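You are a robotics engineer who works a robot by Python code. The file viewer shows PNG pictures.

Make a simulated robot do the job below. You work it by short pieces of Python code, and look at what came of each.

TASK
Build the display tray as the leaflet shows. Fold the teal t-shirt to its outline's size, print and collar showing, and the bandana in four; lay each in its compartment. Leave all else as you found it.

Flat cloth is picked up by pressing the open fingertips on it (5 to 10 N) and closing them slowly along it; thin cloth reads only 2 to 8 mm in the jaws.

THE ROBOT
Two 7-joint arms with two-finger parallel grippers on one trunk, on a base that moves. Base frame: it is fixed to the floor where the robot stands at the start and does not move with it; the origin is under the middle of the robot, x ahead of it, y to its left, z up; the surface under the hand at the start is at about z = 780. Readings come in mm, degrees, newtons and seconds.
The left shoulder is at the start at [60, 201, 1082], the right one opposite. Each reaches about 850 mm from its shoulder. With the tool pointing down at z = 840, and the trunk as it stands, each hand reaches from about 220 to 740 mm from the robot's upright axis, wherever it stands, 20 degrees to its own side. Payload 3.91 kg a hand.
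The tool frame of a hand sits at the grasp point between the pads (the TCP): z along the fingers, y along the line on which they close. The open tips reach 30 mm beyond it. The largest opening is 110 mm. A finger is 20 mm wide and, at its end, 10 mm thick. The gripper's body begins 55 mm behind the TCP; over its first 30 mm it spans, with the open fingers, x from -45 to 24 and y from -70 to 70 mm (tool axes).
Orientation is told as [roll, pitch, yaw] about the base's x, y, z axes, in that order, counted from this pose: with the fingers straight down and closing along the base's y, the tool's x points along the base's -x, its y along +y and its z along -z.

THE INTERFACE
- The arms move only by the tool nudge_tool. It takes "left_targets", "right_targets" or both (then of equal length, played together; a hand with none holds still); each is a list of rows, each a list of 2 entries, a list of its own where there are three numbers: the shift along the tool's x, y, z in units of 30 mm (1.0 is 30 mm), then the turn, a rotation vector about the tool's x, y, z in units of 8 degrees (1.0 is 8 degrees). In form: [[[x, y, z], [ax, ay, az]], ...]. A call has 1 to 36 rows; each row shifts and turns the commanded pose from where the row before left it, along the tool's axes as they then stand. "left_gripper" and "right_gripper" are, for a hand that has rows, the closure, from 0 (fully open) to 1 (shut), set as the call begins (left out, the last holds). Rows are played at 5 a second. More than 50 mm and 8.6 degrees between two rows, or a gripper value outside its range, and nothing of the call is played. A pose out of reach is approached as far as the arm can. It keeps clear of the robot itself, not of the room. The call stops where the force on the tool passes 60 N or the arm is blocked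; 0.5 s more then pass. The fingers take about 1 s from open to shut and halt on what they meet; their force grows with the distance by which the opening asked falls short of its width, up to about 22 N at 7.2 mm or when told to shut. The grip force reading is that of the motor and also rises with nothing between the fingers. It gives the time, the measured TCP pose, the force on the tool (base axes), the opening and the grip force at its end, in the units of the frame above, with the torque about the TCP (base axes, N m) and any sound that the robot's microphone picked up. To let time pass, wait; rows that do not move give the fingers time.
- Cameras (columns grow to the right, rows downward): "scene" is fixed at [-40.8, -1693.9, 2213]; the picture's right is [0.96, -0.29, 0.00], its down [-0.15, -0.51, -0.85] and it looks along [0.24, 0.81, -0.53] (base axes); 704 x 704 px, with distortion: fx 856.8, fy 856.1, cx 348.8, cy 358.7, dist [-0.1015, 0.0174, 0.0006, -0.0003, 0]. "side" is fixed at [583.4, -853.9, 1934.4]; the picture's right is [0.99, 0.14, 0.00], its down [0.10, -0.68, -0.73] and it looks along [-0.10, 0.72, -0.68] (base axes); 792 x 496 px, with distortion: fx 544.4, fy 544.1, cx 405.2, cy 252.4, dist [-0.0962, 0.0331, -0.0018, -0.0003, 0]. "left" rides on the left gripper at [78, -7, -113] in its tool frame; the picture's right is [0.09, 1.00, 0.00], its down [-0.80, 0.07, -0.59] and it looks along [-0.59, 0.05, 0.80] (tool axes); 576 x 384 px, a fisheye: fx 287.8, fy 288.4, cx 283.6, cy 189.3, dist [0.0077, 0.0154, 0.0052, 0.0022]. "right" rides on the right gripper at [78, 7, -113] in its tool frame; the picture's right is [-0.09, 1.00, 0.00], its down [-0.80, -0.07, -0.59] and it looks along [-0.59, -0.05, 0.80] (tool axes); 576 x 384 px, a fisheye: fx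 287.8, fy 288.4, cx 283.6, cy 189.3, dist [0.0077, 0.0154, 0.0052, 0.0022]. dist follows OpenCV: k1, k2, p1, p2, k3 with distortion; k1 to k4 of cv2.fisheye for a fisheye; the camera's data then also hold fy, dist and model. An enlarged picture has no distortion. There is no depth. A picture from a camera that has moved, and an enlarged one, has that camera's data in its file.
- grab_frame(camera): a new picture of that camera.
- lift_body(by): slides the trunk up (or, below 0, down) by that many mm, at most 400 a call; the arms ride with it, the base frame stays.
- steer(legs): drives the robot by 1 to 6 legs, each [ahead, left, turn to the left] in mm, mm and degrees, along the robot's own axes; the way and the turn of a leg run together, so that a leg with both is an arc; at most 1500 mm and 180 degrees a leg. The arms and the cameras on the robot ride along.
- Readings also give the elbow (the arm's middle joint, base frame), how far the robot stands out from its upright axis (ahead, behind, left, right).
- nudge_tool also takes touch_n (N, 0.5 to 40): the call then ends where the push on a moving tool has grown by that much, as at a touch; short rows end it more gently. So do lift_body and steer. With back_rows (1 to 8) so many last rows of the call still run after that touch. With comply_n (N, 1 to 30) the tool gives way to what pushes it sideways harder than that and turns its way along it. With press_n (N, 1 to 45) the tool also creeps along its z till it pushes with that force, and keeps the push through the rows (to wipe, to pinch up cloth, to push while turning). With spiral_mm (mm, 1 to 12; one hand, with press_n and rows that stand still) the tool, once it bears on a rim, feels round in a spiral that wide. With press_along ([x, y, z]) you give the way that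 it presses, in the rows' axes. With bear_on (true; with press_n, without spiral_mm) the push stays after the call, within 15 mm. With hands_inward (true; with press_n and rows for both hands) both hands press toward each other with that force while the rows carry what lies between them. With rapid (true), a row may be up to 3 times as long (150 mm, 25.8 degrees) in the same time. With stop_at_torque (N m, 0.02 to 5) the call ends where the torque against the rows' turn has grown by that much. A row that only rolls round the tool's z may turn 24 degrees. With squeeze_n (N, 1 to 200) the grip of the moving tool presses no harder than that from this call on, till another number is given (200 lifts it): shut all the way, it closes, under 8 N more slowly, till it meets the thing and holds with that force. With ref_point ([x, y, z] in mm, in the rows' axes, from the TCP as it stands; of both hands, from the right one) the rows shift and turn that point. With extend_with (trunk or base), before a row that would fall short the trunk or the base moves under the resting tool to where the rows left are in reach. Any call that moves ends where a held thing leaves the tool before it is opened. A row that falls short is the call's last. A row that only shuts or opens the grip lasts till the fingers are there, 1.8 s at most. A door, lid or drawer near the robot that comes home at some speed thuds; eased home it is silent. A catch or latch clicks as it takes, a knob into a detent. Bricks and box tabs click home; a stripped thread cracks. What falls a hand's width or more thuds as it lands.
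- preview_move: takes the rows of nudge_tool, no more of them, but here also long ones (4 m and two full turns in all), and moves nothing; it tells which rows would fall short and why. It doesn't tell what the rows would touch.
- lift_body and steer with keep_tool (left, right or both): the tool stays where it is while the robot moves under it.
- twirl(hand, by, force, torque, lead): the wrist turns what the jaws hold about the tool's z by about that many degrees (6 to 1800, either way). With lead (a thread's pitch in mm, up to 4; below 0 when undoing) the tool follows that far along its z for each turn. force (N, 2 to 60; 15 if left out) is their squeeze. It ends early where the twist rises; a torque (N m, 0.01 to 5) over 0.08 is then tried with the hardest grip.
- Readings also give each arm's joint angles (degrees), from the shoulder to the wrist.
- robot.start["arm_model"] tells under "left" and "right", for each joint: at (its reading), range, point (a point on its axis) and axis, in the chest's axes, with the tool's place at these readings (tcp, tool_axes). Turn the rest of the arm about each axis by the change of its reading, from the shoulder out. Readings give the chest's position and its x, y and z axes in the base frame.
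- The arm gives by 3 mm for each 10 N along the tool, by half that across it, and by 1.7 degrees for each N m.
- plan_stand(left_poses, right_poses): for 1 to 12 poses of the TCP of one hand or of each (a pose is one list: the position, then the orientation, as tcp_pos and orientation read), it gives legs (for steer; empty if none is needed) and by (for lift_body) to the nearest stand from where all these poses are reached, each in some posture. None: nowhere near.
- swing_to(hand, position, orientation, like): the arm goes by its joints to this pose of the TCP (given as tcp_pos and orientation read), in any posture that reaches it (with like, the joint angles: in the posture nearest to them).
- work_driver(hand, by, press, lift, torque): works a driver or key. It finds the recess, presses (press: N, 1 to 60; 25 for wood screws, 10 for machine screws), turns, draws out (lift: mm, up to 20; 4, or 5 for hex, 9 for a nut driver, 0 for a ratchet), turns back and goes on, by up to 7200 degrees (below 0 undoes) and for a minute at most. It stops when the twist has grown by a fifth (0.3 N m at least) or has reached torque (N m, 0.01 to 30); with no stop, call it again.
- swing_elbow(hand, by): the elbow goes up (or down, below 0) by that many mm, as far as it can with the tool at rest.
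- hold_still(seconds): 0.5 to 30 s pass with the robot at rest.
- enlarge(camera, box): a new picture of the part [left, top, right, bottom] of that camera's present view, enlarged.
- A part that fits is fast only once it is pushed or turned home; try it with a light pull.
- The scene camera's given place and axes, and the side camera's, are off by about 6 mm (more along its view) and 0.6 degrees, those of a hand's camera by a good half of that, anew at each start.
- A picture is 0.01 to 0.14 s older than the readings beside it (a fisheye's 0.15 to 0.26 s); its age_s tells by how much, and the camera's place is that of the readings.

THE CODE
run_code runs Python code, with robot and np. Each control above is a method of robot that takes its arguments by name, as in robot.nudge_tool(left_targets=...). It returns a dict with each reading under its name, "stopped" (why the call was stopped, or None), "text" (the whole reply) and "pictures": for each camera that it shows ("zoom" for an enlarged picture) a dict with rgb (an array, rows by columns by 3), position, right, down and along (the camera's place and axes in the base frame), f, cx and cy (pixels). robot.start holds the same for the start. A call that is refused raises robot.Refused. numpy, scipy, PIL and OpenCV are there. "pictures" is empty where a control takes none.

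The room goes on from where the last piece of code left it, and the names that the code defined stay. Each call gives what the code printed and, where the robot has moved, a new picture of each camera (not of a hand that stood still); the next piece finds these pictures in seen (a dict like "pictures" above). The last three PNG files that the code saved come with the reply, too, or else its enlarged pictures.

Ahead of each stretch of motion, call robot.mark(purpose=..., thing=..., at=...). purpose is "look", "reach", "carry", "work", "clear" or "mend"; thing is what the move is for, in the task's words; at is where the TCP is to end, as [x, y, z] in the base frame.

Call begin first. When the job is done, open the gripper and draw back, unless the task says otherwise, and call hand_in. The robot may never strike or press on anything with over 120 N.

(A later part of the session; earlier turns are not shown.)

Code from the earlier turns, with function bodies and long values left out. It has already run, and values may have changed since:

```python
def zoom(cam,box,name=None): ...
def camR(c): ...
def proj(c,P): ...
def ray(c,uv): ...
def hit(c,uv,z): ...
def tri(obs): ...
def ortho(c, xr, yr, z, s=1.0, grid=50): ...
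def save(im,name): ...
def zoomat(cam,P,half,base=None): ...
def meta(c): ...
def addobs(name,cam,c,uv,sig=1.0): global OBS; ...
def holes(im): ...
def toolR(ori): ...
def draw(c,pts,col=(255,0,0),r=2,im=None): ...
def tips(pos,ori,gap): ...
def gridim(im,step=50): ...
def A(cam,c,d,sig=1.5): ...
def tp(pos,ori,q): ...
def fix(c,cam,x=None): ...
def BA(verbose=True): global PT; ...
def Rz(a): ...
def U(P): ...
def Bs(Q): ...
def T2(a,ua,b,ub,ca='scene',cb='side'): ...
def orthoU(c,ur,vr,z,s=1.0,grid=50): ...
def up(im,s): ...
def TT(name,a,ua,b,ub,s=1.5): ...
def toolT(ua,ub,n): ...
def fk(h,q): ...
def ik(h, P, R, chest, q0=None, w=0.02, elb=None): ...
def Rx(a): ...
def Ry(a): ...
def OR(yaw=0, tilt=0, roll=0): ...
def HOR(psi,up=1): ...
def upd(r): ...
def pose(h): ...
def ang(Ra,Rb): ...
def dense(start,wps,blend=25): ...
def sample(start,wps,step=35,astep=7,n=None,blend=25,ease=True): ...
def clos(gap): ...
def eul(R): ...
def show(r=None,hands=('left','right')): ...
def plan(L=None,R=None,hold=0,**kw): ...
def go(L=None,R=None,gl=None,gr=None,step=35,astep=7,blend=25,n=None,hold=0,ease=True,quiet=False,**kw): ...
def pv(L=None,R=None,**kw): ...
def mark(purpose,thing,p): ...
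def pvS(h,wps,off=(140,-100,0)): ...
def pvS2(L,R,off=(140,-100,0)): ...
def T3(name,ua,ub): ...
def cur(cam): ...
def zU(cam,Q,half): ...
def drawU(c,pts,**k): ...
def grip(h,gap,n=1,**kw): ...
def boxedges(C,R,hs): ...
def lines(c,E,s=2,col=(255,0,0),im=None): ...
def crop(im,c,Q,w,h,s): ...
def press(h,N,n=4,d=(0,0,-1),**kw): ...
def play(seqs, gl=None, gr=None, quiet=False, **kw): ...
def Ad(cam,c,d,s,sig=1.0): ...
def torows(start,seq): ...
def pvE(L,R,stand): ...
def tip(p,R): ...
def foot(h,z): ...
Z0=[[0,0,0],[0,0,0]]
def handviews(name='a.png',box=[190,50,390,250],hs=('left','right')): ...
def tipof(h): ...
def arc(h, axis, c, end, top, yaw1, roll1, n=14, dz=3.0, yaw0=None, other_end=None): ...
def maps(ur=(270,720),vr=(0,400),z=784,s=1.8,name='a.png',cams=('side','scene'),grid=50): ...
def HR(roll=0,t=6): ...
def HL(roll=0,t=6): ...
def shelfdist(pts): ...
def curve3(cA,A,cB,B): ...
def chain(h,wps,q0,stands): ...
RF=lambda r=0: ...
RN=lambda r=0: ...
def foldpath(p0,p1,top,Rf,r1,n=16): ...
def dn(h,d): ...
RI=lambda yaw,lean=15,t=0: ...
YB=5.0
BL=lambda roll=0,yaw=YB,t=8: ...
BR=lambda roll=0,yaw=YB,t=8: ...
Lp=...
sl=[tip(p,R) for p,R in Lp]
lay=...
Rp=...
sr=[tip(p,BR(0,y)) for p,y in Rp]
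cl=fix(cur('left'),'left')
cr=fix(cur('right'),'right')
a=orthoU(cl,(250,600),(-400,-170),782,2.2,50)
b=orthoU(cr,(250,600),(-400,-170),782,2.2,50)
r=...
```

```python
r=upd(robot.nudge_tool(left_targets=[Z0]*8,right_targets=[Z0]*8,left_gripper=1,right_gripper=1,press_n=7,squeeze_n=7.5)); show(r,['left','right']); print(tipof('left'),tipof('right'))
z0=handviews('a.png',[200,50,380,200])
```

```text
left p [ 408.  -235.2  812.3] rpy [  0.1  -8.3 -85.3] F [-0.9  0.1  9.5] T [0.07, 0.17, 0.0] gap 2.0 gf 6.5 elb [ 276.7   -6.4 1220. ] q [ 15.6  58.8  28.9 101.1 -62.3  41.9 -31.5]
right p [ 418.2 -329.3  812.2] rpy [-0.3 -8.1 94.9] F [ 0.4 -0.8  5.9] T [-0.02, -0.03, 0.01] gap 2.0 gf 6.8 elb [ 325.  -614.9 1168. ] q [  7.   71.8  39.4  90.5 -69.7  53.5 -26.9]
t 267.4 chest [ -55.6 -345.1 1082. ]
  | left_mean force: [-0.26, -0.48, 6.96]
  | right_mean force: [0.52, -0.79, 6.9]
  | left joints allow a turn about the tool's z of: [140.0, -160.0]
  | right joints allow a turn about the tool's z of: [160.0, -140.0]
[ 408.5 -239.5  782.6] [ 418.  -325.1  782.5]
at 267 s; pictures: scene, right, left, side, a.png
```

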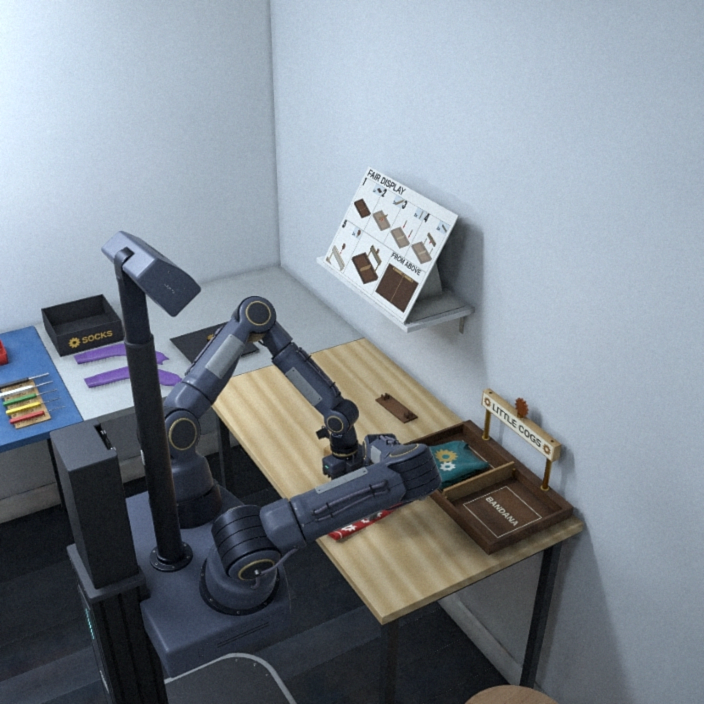

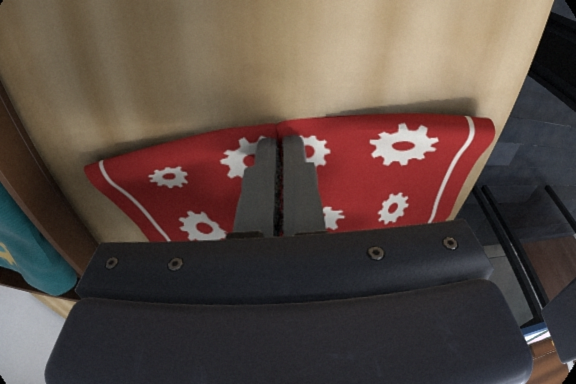

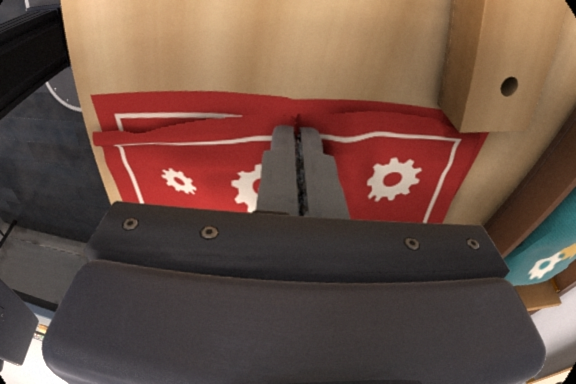

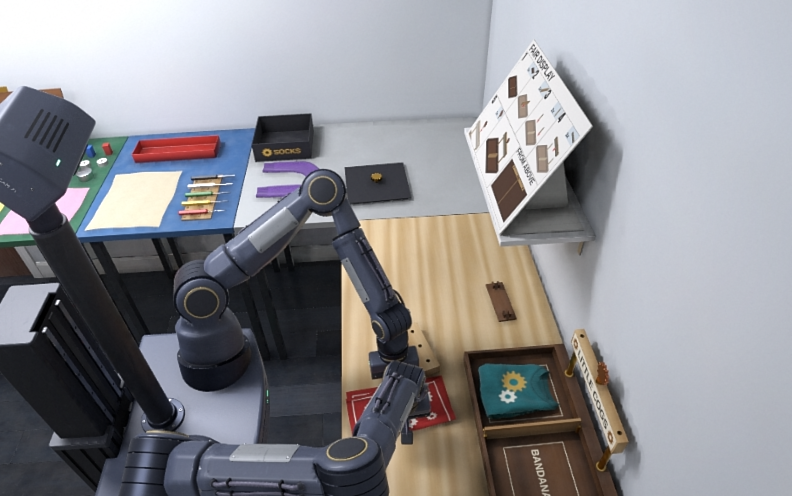

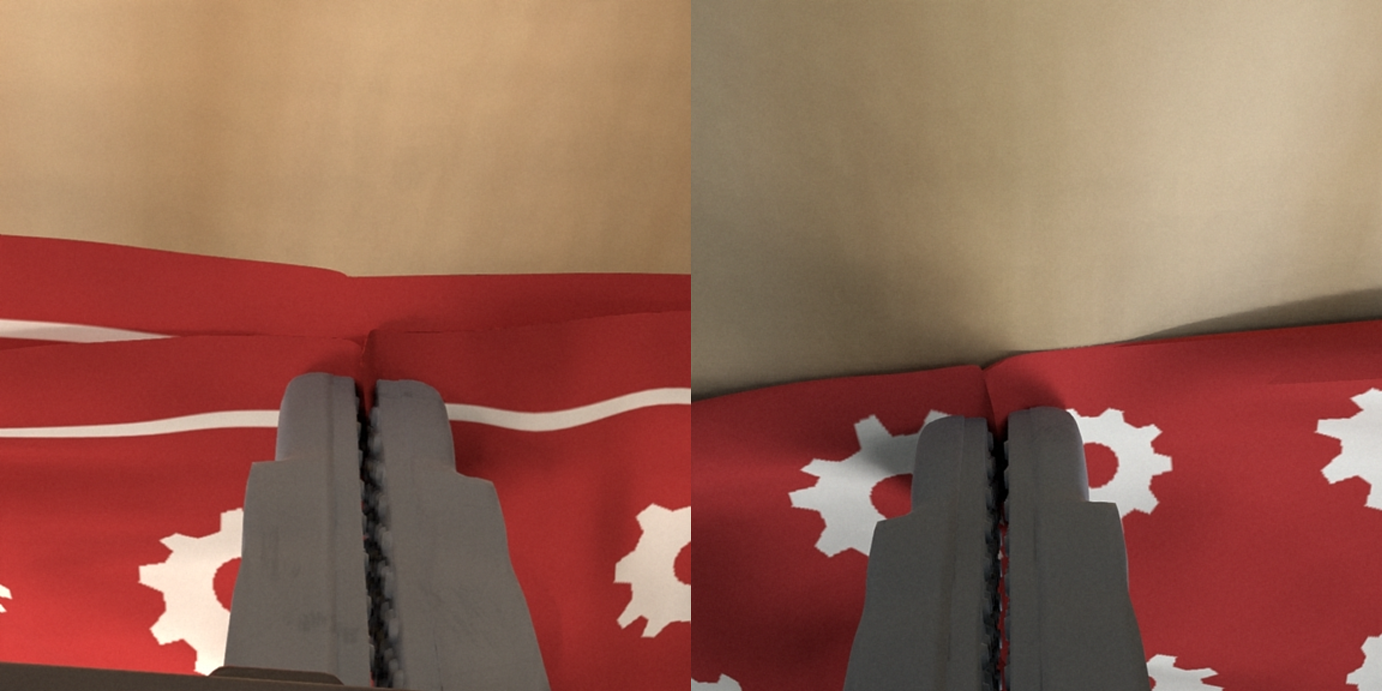

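```python
tl,tr=tipof('left'),tipof('right'); Rl,Rr=pose('left')[1],pose('right')[1]
sl=[tip(tl+[0,-d*0.15,d],Rl) for d in(6,18,33,48)]; sr=[tip(tr+[0,-d*0.15,d],Rr) for d in(6,18,33,48)]
mark('carry','bandana',sl[-1][0])
r=play({'left':sl,'right':sr}); print(tipof('left'),tipof('right'))
z0=handviews('a.png',[100,20,480,260])
```

```text
left p [ 407.2 -242.   857.1] rpy [  0.1  -8.3 -85.3] F [ 0.7 -0.2 -0.4] T [0.03, 0.08, -0.01] gap 2.0 gf 6.8 elb [ 260.4   -5.7 1247. ] q [ 14.8  53.5  32.5 102.3 -57.3  46.3 -32.9]
right p [ 417.6 -337.4  857.5] rpy [-0.2 -8.1 94.9] F [-0.4 -0.   0.1] T [0.02, -0.06, 0.0] gap 2.0 gf 6.8 elb [ 311.9 -627.2 1197. ] q [  7.6  66.   42.4  92.6 -65.1  57.  -28.8]
t 268.8 chest [ -54.7 -345.  1081.9]
  | left joints allow a turn about the tool's z of: [150.0, -160.0]
  | right joints allow a turn about the tool's z of: [160.0, -140.0]
[ 407.6 -246.3  827.4] [ 417.4 -333.2  827.8]
at 269 s; pictures: scene, right, left, side, a.png
```

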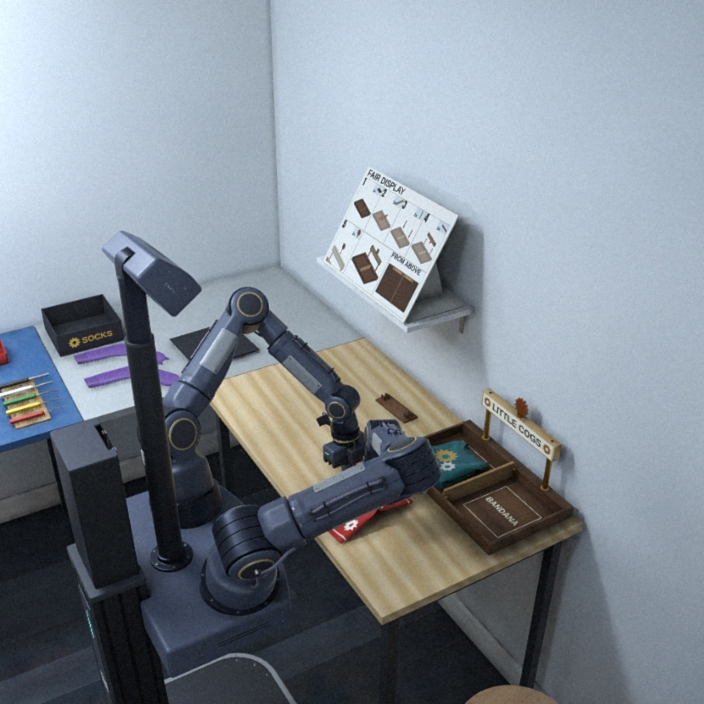

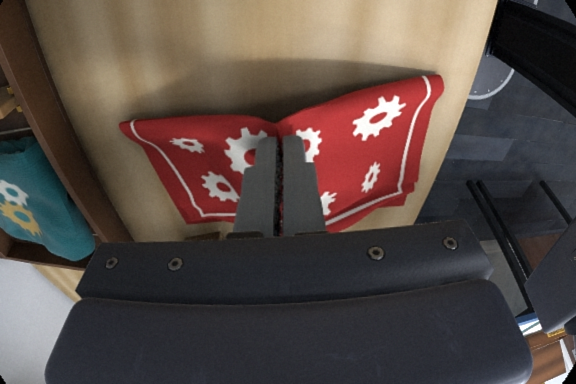

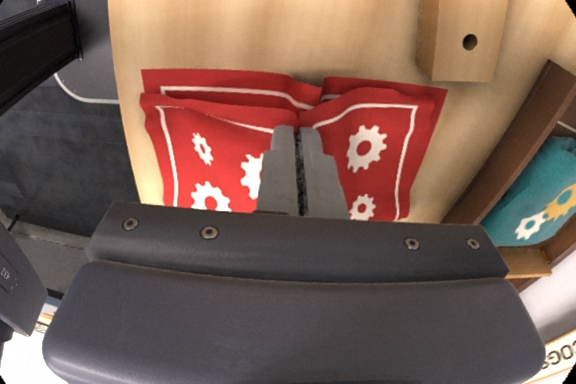

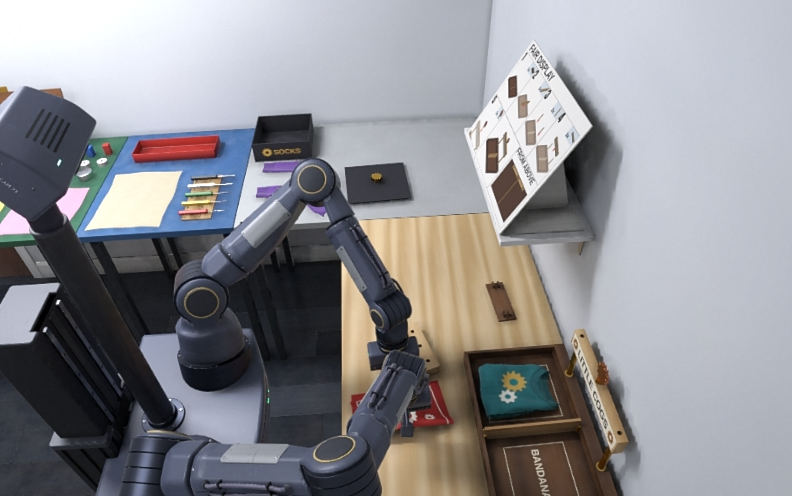

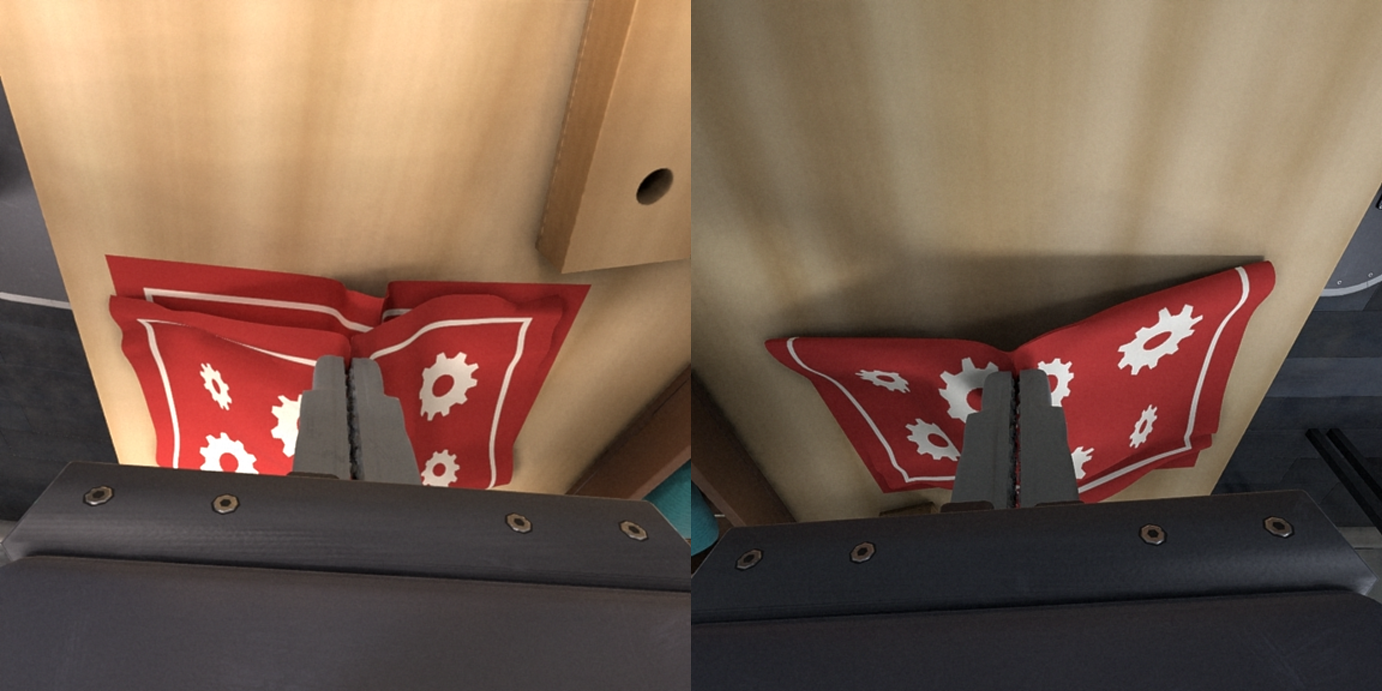

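```python
za=zoom('left',[250,55,370,150]); zb=zoom('right',[215,85,345,175]); save(np.hstack([za['rgb'],zb['rgb']]),'a.png')
zc_=zU('scene',[400,-320,800],50); save(zc_['rgb'],'b.png')
cl=fix(cur('left'),'left'); a=orthoU(cl,(250,600),(-400,-170),781,2.6,50); save(a,'c.png')
```

```text
at 269 s; pictures: a.png, b.png, c.png
```

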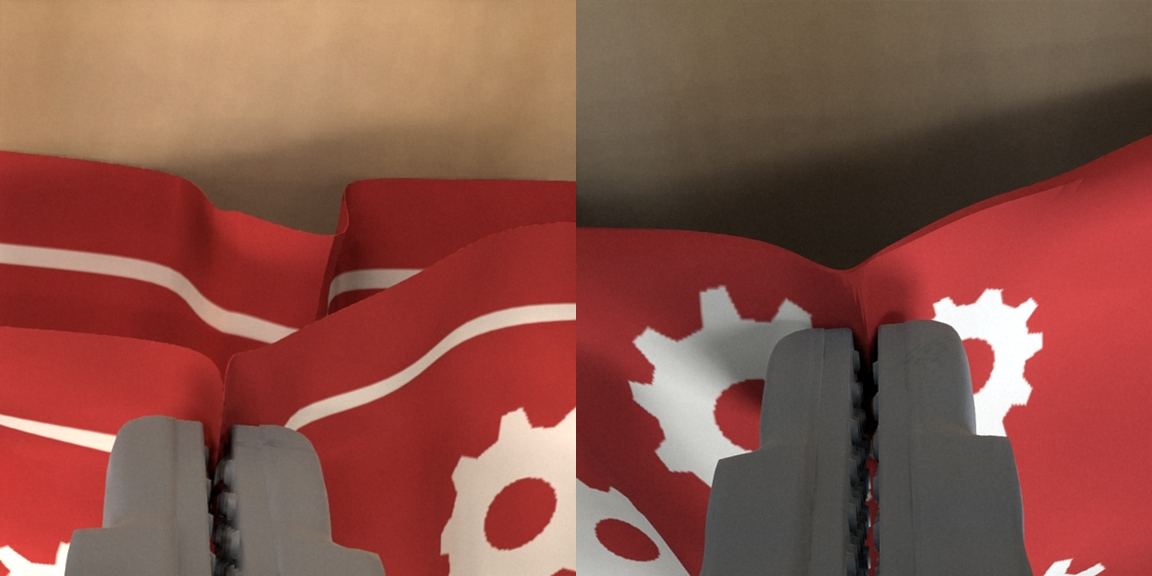

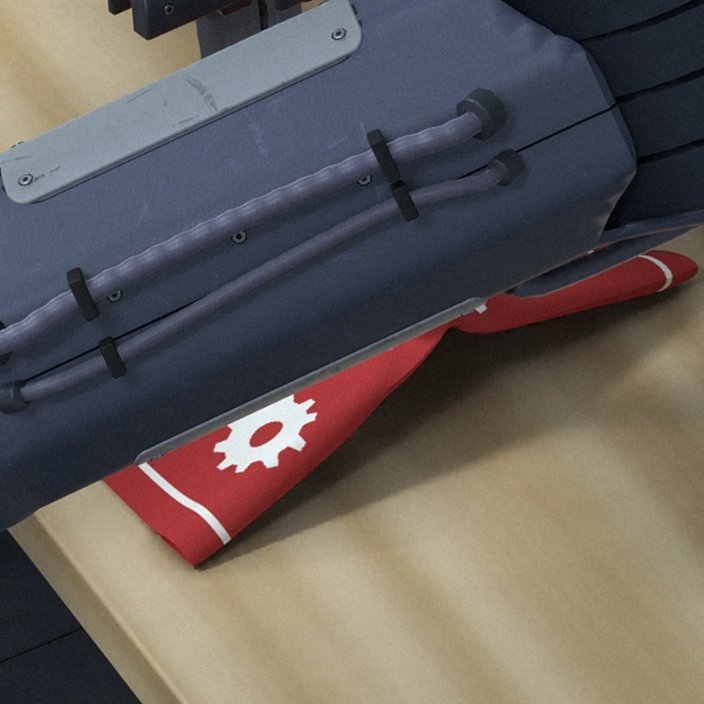

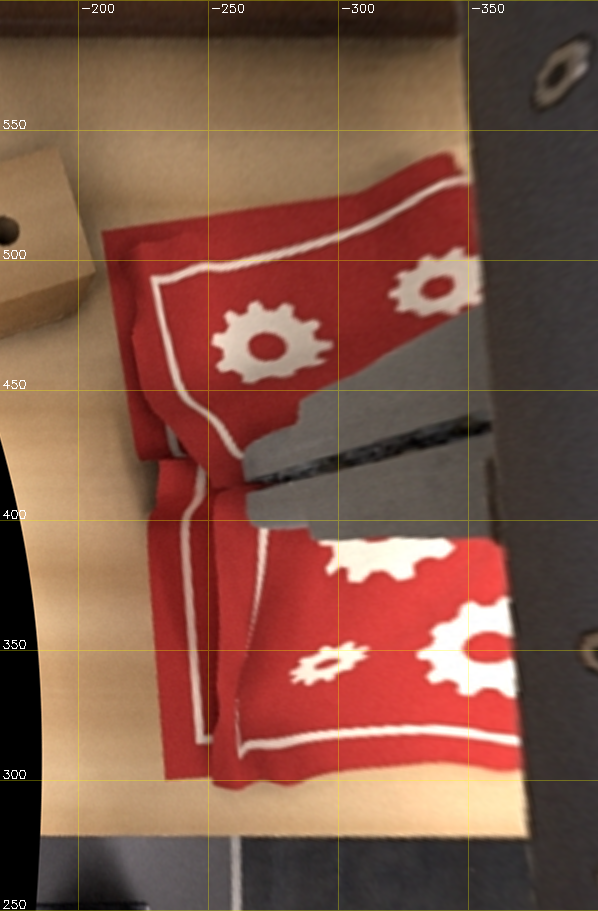

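```python
tl,tr=tipof('left'),tipof('right'); Rl,Rr=pose('left')[1],pose('right')[1]
Lp=[(408,-246,827),(409,-246,826),(410,-245,823),(411,-244.5,814),(412,-244,804),(412,-244,795),(412,-244,789)]
Rp=[(417.5,-333,828),(417.5,-333,827),(418,-333,825),(418,-333,820),(418.5,-333,814),(419,-333,808),(419,-333,804)]
mark('mend','bandana',tip(Lp[-1],Rl)[0])
r=play({'left':[tip(p,Rl) for p in Lp],'right':[tip(p,Rr) for p in Rp]},gl=48); print(tipof('left'),tipof('right'))
z0=handviews('a.png',[150,20,430,240])
```

```text
left p [ 412.  -239.3  818.7] rpy [ -0.1  -8.3 -85.2] F [ 0.3 -0.1 -0.1] T [0.01, 0.03, 0.01] gap 47.6 gf 0.0 elb [ 276.7  -10.5 1224. ] q [ 14.6  58.3  28.9 100.3 -60.4  42.7 -32.4]
right p [ 419.7 -336.7  833.3] rpy [-0.2 -8.1 94.9] F [ 0.  -0.4  0.2] T [0.04, -0.01, 0.01] gap 2.0 gf 6.9 elb [ 318.1 -622.5 1184. ] q [  7.4  68.6  40.2  91.6 -66.8  54.7 -28.6]
t 271.9 chest [ -54.7 -344.9 1081.9]
  | left joints allow a turn about the tool's z of: [140.0, -300.0]
  | right joints allow a turn about the tool's z of: [160.0, -140.0]
[ 412.3 -243.6  789. ] [ 419.4 -332.5  803.6]
at 272 s; pictures: scene, right, left, side, a.png
```

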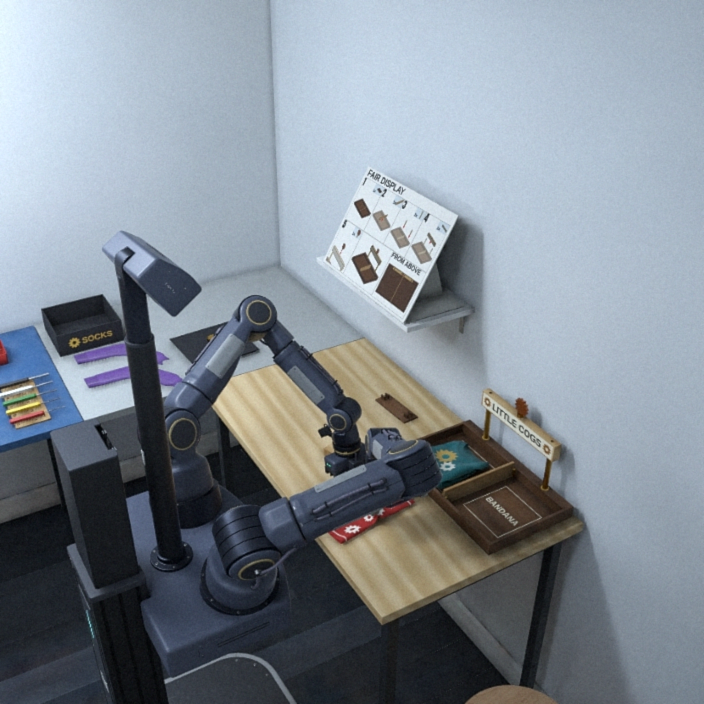

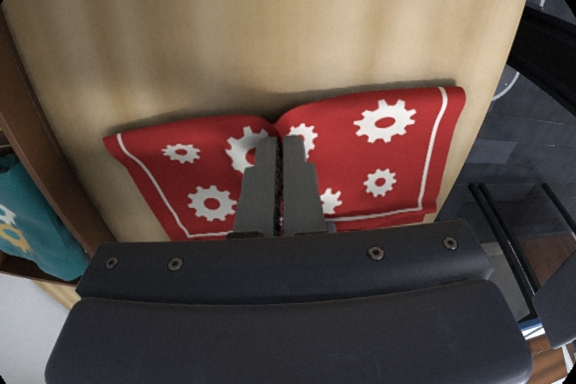

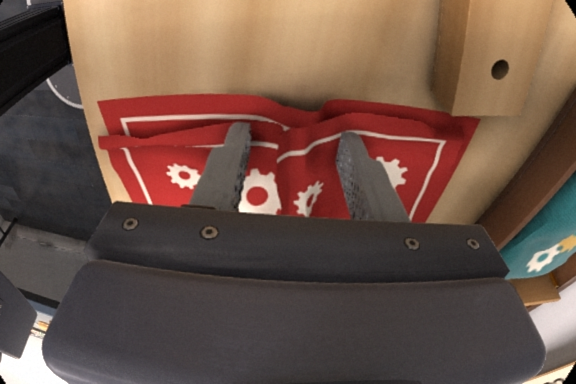

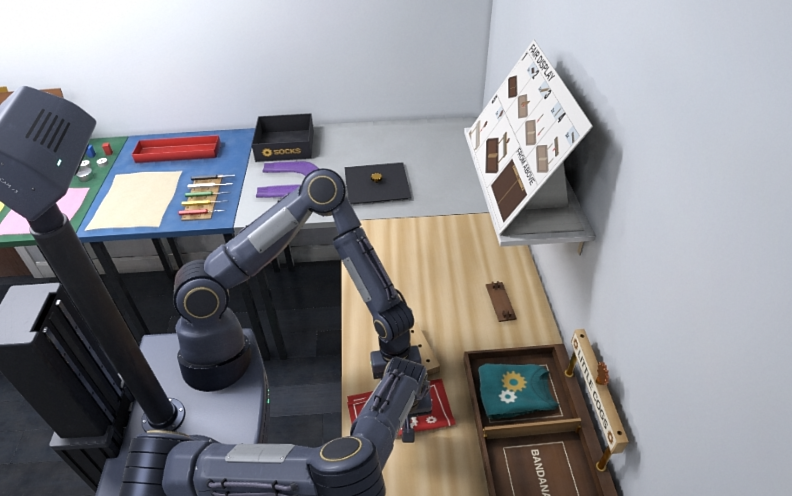

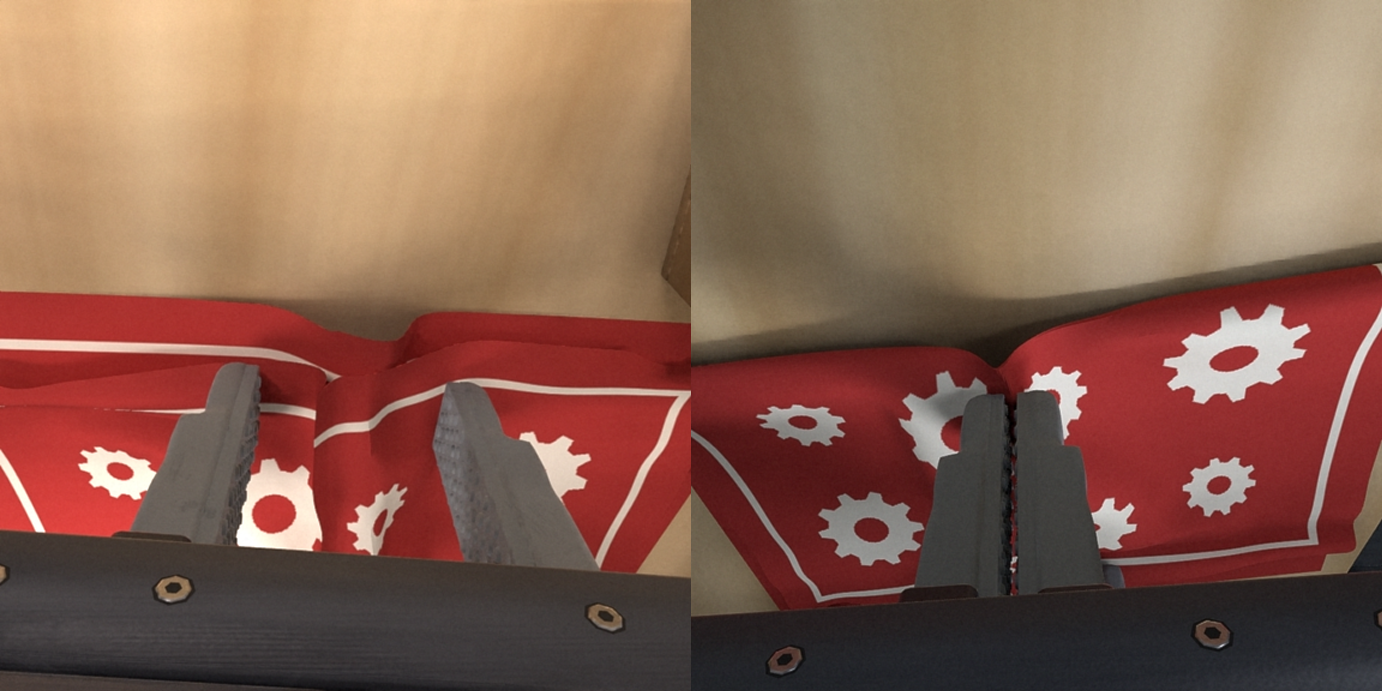

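```python
tl=tipof('left'); Rl=pose('left')[1]
sl=[tip(tl+[0.5,0,-4],Rl)]*8
r=play({'left':sl},gl=0,squeeze_n=7.5); print(tipof('left'),tipof('right'))
z0=handviews('a.png',[200,40,390,210])
```

```text
left p [ 412.2 -239.4  814.2] rpy [ -0.   -8.2 -85.2] F [ 0.7 -0.3 -0.4] T [0.04, 0.07, -0.01] gap 19.0 gf 0.7 elb [ 278.4  -11.9 1222. ] q [ 14.4  58.8  28.3 100.2 -60.8  42.1 -32.1]
t 274.1 chest [ -54.7 -344.9 1081.9]
  | left_mean force: [0.63, 0.01, -0.1]
  | right_mean force: [-0.05, -0.33, 0.17]
  | left joints allow a turn about the tool's z of: [140.0, -300.0]
[ 412.6 -243.6  784.5] [ 419.6 -332.4  803.8]
at 274 s; pictures: scene, left, side, a.png
```

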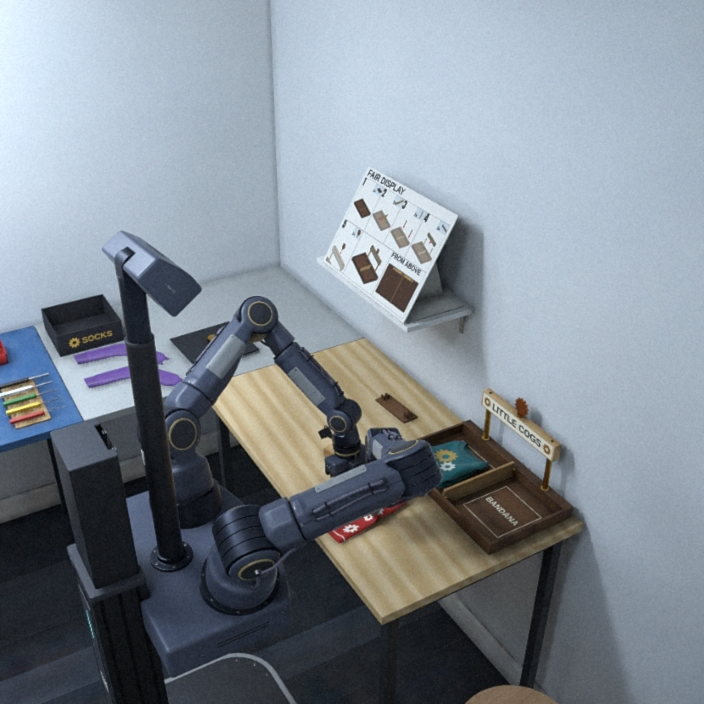

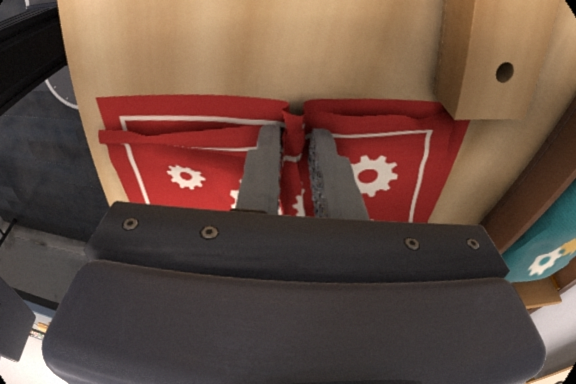

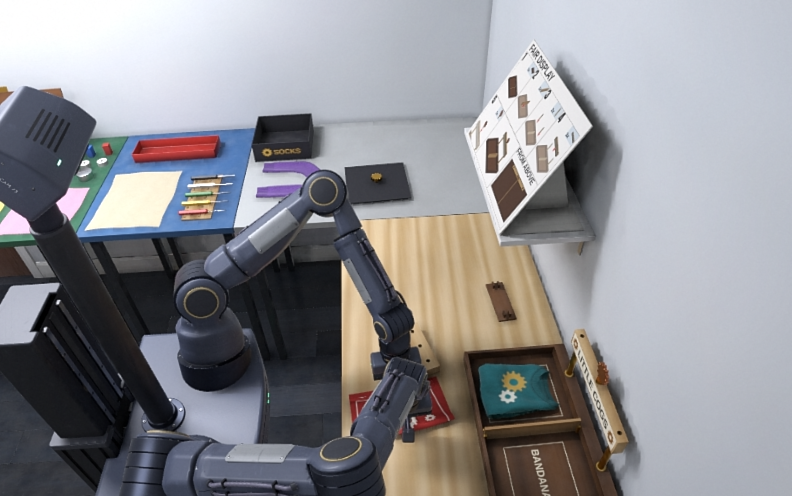

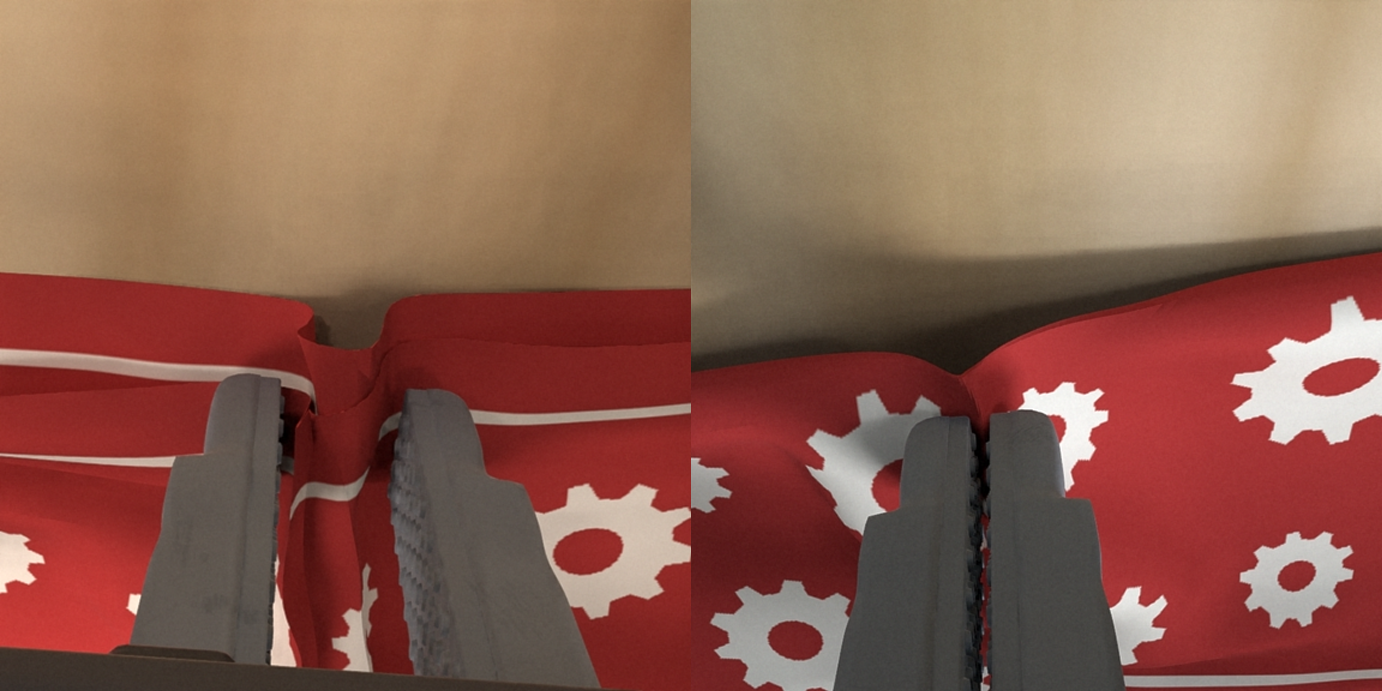

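```python
r=upd(robot.nudge_tool(left_targets=[Z0]*4,left_gripper=1,squeeze_n=10)); show(r,['left'])
z0=handviews('a.png',[200,40,390,210])
```

```text
left p [ 412.9 -239.9  814.7] rpy [ -0.1  -7.9 -85.3] F [ 0.5 -0.  -0.2] T [0.01, 0.05, 0.0] gap 2.5 gf 11.6 elb [ 279.   -14.1 1223. ] q [ 14.   58.8  28.2  99.9 -60.6  42.5 -32.1]
t 276.0 chest [ -54.7 -345.  1081.9]
  | left_mean force: [0.64, -0.15, -0.13]
  | right_mean force: [-0.07, -0.32, 0.16]
  | left joints allow a turn about the tool's z of: [140.0, -300.0]
at 276 s; pictures: scene, left, side, a.png
```

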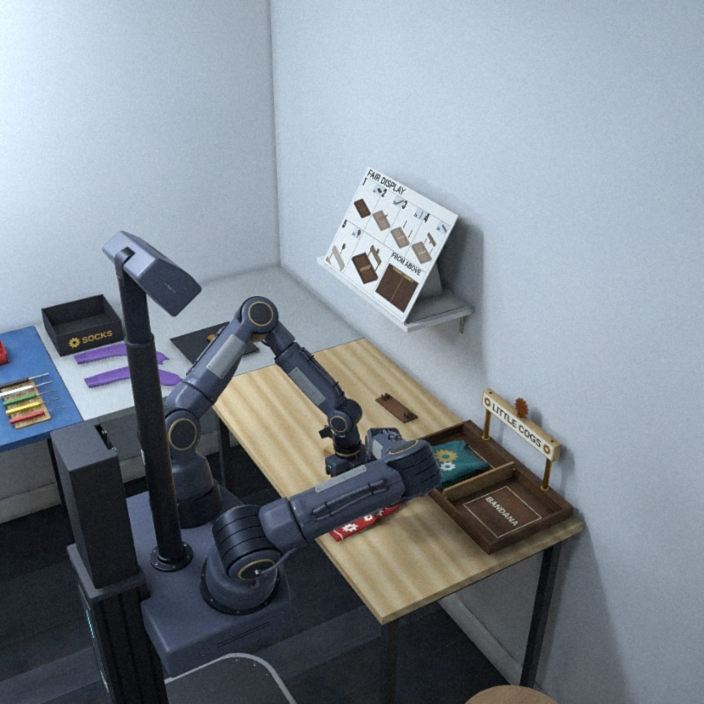

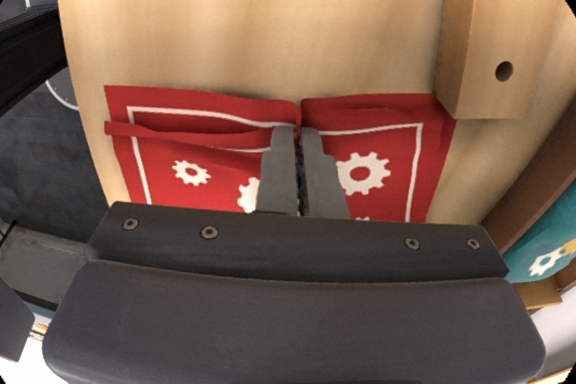

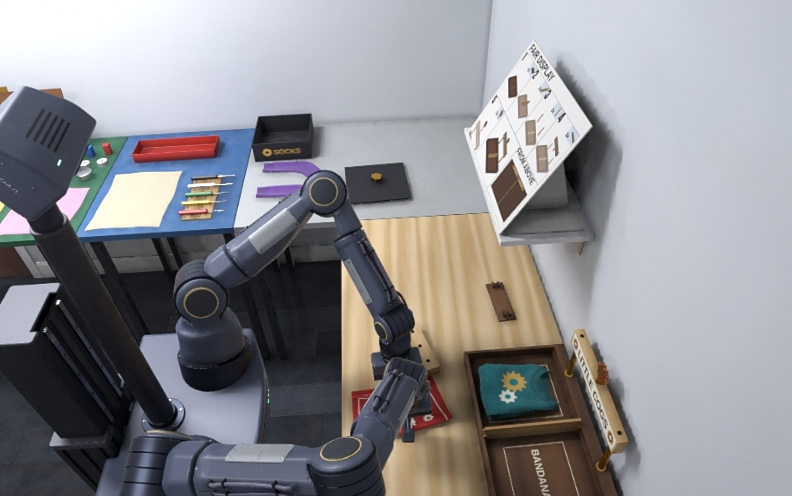

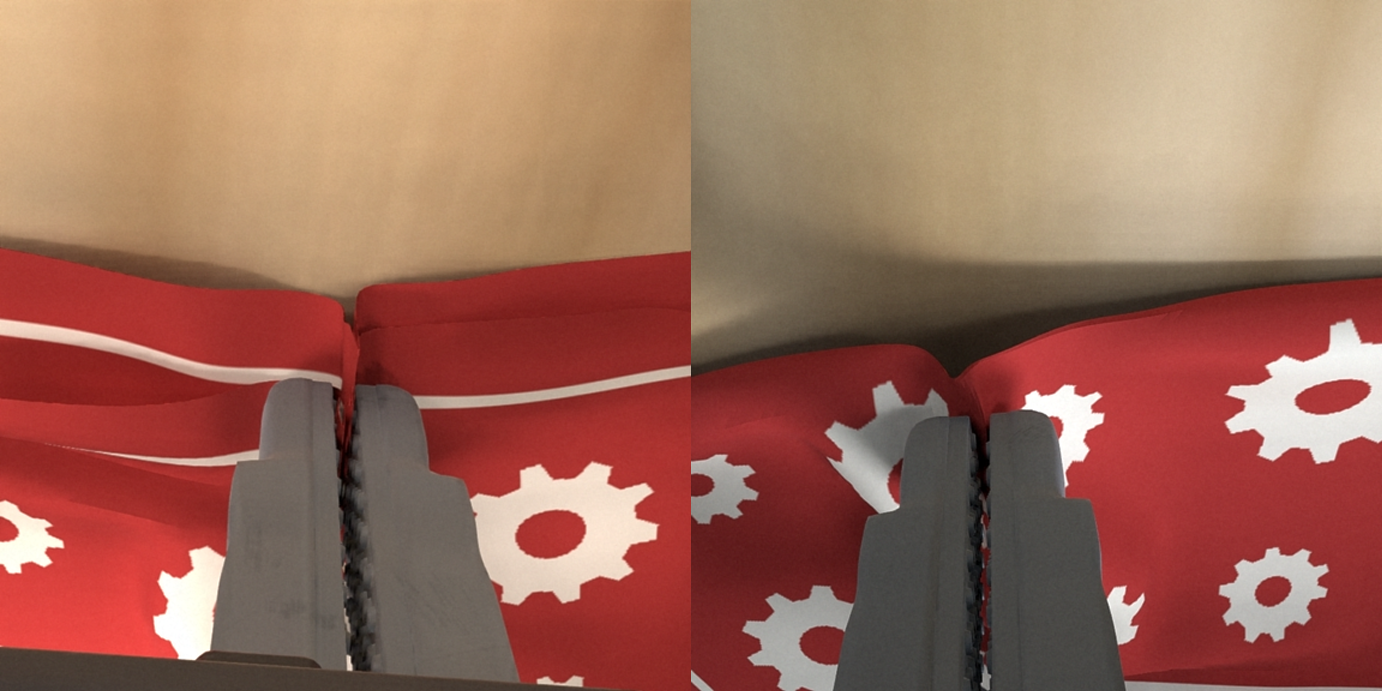

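```python
cl=fix(cur('left'),'left')
A_=U(hit(cl,(104,86),781)); B_=U(hit(cl,(462,119),781)); tl,tr=tipof('left'),tipof('right'); print(A_,B_,tl,tr)
M=tl+[-2,26,0]; print('flank lengths',np.linalg.norm((A_-M)[:2]),np.linalg.norm((B_-M)[:2]))
Rl,Rr=pose('left')[1],pose('right')[1]
ds=(8,22,40,60,78,88)
sl=[tip(tl+[0,-d*0.3,d],Rl) for d in ds]; sr=[tip(tr+[0,-d*0.3,d+min(d,20)*0.15],Rr) for d in ds]
mark('carry','bandana',sl[-1][0])
r=play({'left':sl,'right':sr}); print(tipof('left'),tipof('right'))
z0=handviews('a.png',[130,20,450,240])
```

```text
[ 302.5 -223.9  781. ] [ 505.8 -208.5  781. ] [ 413.2 -244.   785. ] [ 419.5 -332.5  803.8]
flank lengths 108.82589408156832 95.12338384430669
left p [ 411.9 -266.2  903.1] rpy [ -0.1  -7.9 -85.3] F [ 0.7  0.  -0.1] T [-0.0, 0.08, -0.01] gap 2.5 gf 10.9 elb [ 254.5  -17.7 1267. ] q [ 11.4  50.6  36.   99.9 -52.5  52.5 -32.7]
right p [ 419.5 -363.1  924.6] rpy [-0.1 -8.2 94.9] F [-0.3 -0.   0.2] T [0.0, -0.04, 0.0] gap 2.0 gf 7.2 elb [ 287.2 -654.4 1235. ] q [ 10.7  57.6  47.5  94.  -58.5  63.  -33.4]
t 277.7 chest [ -54.9 -345.2 1083.3]
  | left joints allow a turn about the tool's z of: [150.0, -290.0]
  | right joints allow a turn about the tool's z of: [160.0, -140.0]
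[ 412.2 -270.3  873.4] [ 419.2 -358.8  894.9]
at 278 s; pictures: scene, right, left, side, a.png
```

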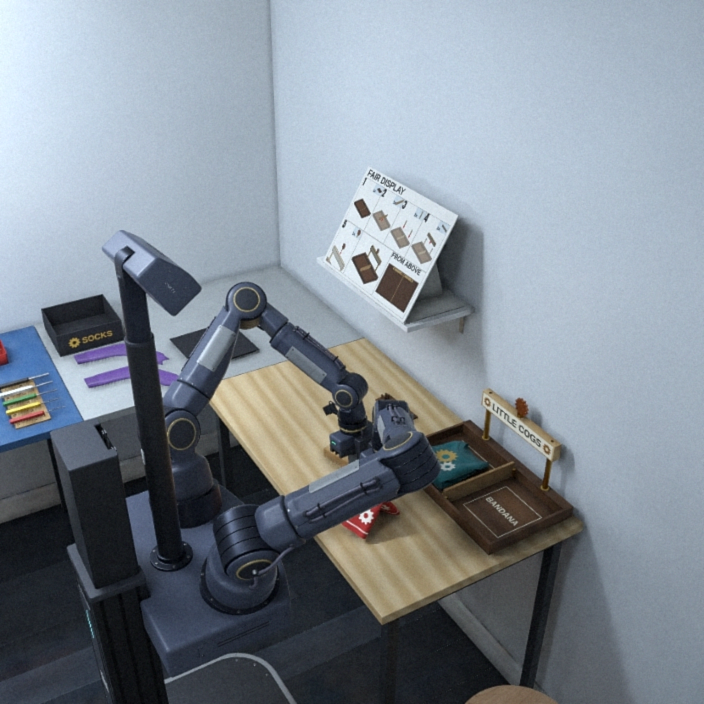

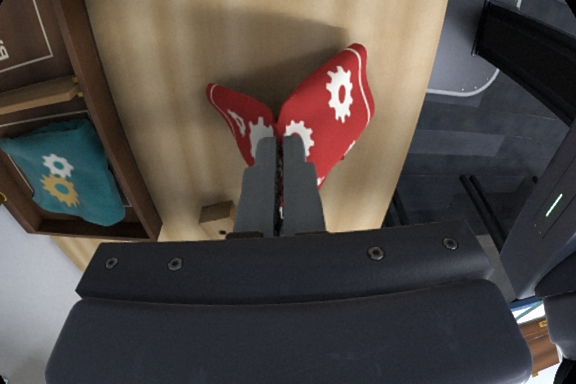

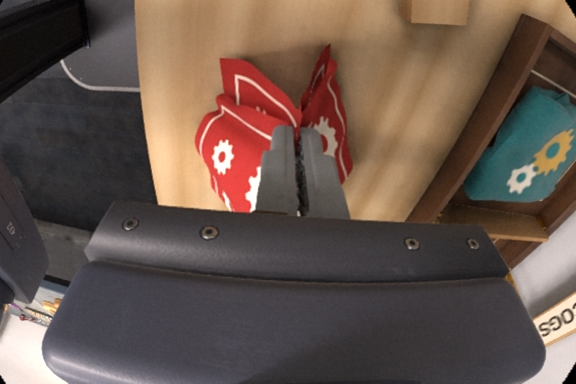

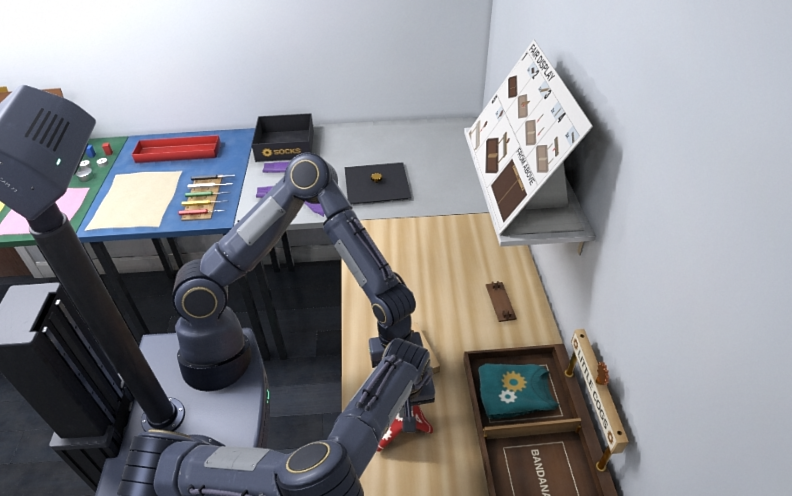

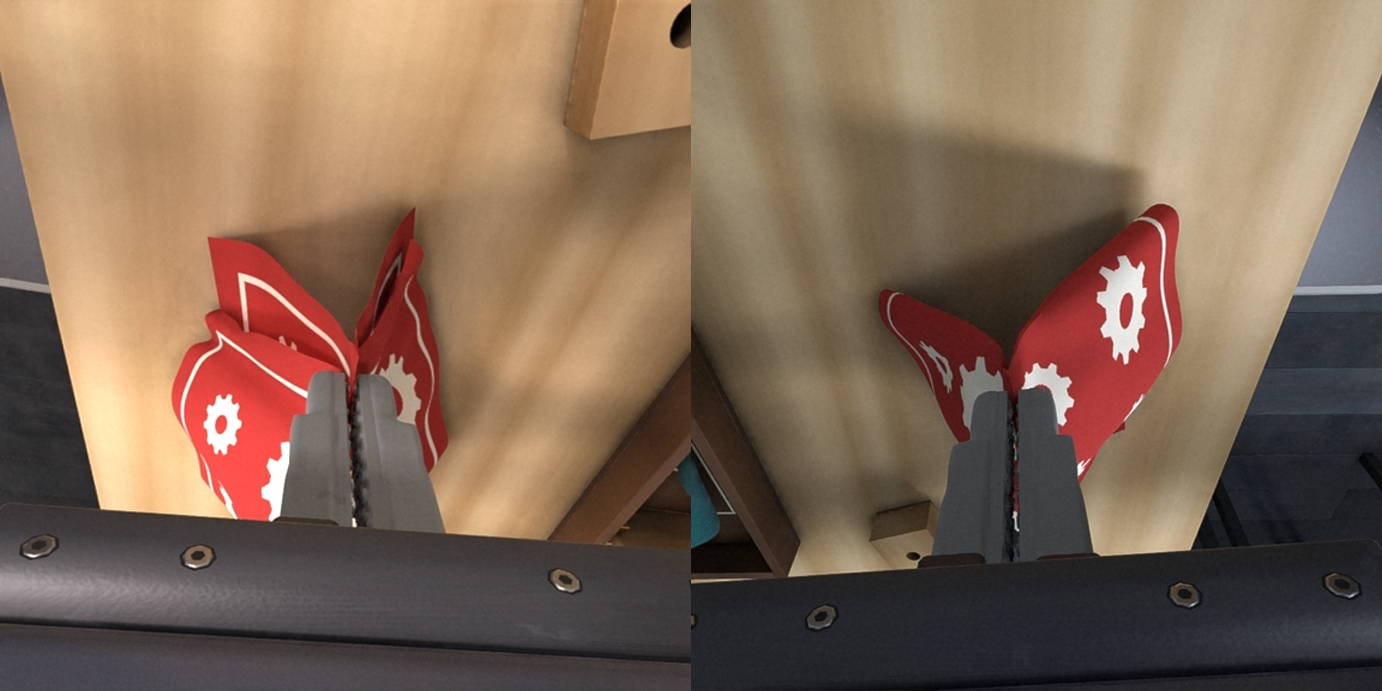

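```python
tl,tr=tipof('left'),tipof('right'); Rl,Rr=pose('left')[1],pose('right')[1]
yw0=np.degrees(np.arctan2((tr-tl)[0],-(tr-tl)[1])); print(yw0,tr-tl)
U0=Rz(-yw0); offB=U0@(tr-tl); RlB=U0@Rl; RrB=U0@Rr
def pairB(p,r,yaw=0):
    G=Rz(yaw)@Ry(-r); p=np.array(p,float)
    return tip(p,G@RlB),tip(p+G@offB,G@RrB)
print(pairB((740,-434,945),40)[0][1][:,2])
W=[pairB((440,-330,925),4,3),pairB((520,-420,950),15,0),pairB((640,-434,950),30),pairB((735,-434,935),45)]
Lw=[w[0] for w in W]; Rw=[w[1] for w in W]
def pairseq(keys,n=None,step=28,blend=30):
    # keys: (p,roll,yaw) of the left tips; both hands follow as one body
    K=np.array([list(k[0])+[k[1],k[2]] for k in keys],float)
    seg=np.maximum(np.linalg.norm(np.diff(K[:,:3],axis=0),axis=1),np.abs(np.diff(K[:,3]))*4); s=np.concatenate([[0],np.cumsum(seg)])
    x=np.arange(0,s[-1]+1e-9,s[-1]/int(s[-1])); X=np.stack([np.interp(x,s,K[:,j]) for j in range(5)],1)
    C=np.vstack([np.zeros(5),np.cumsum(X,0)]); i=np.arange(len(X)); w=np.minimum(np.minimum(i,len(X)-1-i),blend); X=(C[i+w+1]-C[i-w])/(2*w+1)[:,None]
    n=n or int(np.ceil(s[-1]/step+1.3)); wt=np.ones(n); wt[0]=.6; wt[-1]=.35; wt[-2]=.75; t=np.cumsum(wt)/wt.sum()*x[-1]
    Y=np.stack([np.interp(t,x,X[:,j]) for j in range(5)],1); P=[pairB(y[:3],y[3],y[4]) for y in Y]
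    return {'left':[p[0] for p in P],'right':[p[1] for p in P]}
sq=pairseq([(tl,0,yw0),((440,-330,925),4,3),((520,-420,950),15,0),((640,-434,950),30,0),((735,-434,935),45,0)])
ext=[pairB((785,-434,895),52),pairB((795,-434,890),56)]
r=robot.preview_move(left_targets=torows(pose('left'),sq['left']+[e[0] for e in ext]),right_targets=torows(pose('right'),sq['right']+[e[1] for e in ext])); print(len(sq['left']),r['text'])
```

```text
4.521657031264348 [  7.  -88.5  21.5]
[ 0.6 -0.1 -0.8]
17 left hand would fall short: row 18, 19 (row 18: joint 4 at its end (1 is at the shoulder); short by 8.0 mm and 1.0 degrees; no clear posture reaches the last pose from here; it does with the base 71.0 mm ahead and -71.0 to the left; with extend_with the robot looks for a place from which the rows are in reach)
at 278 s; pictures: scene, side
```

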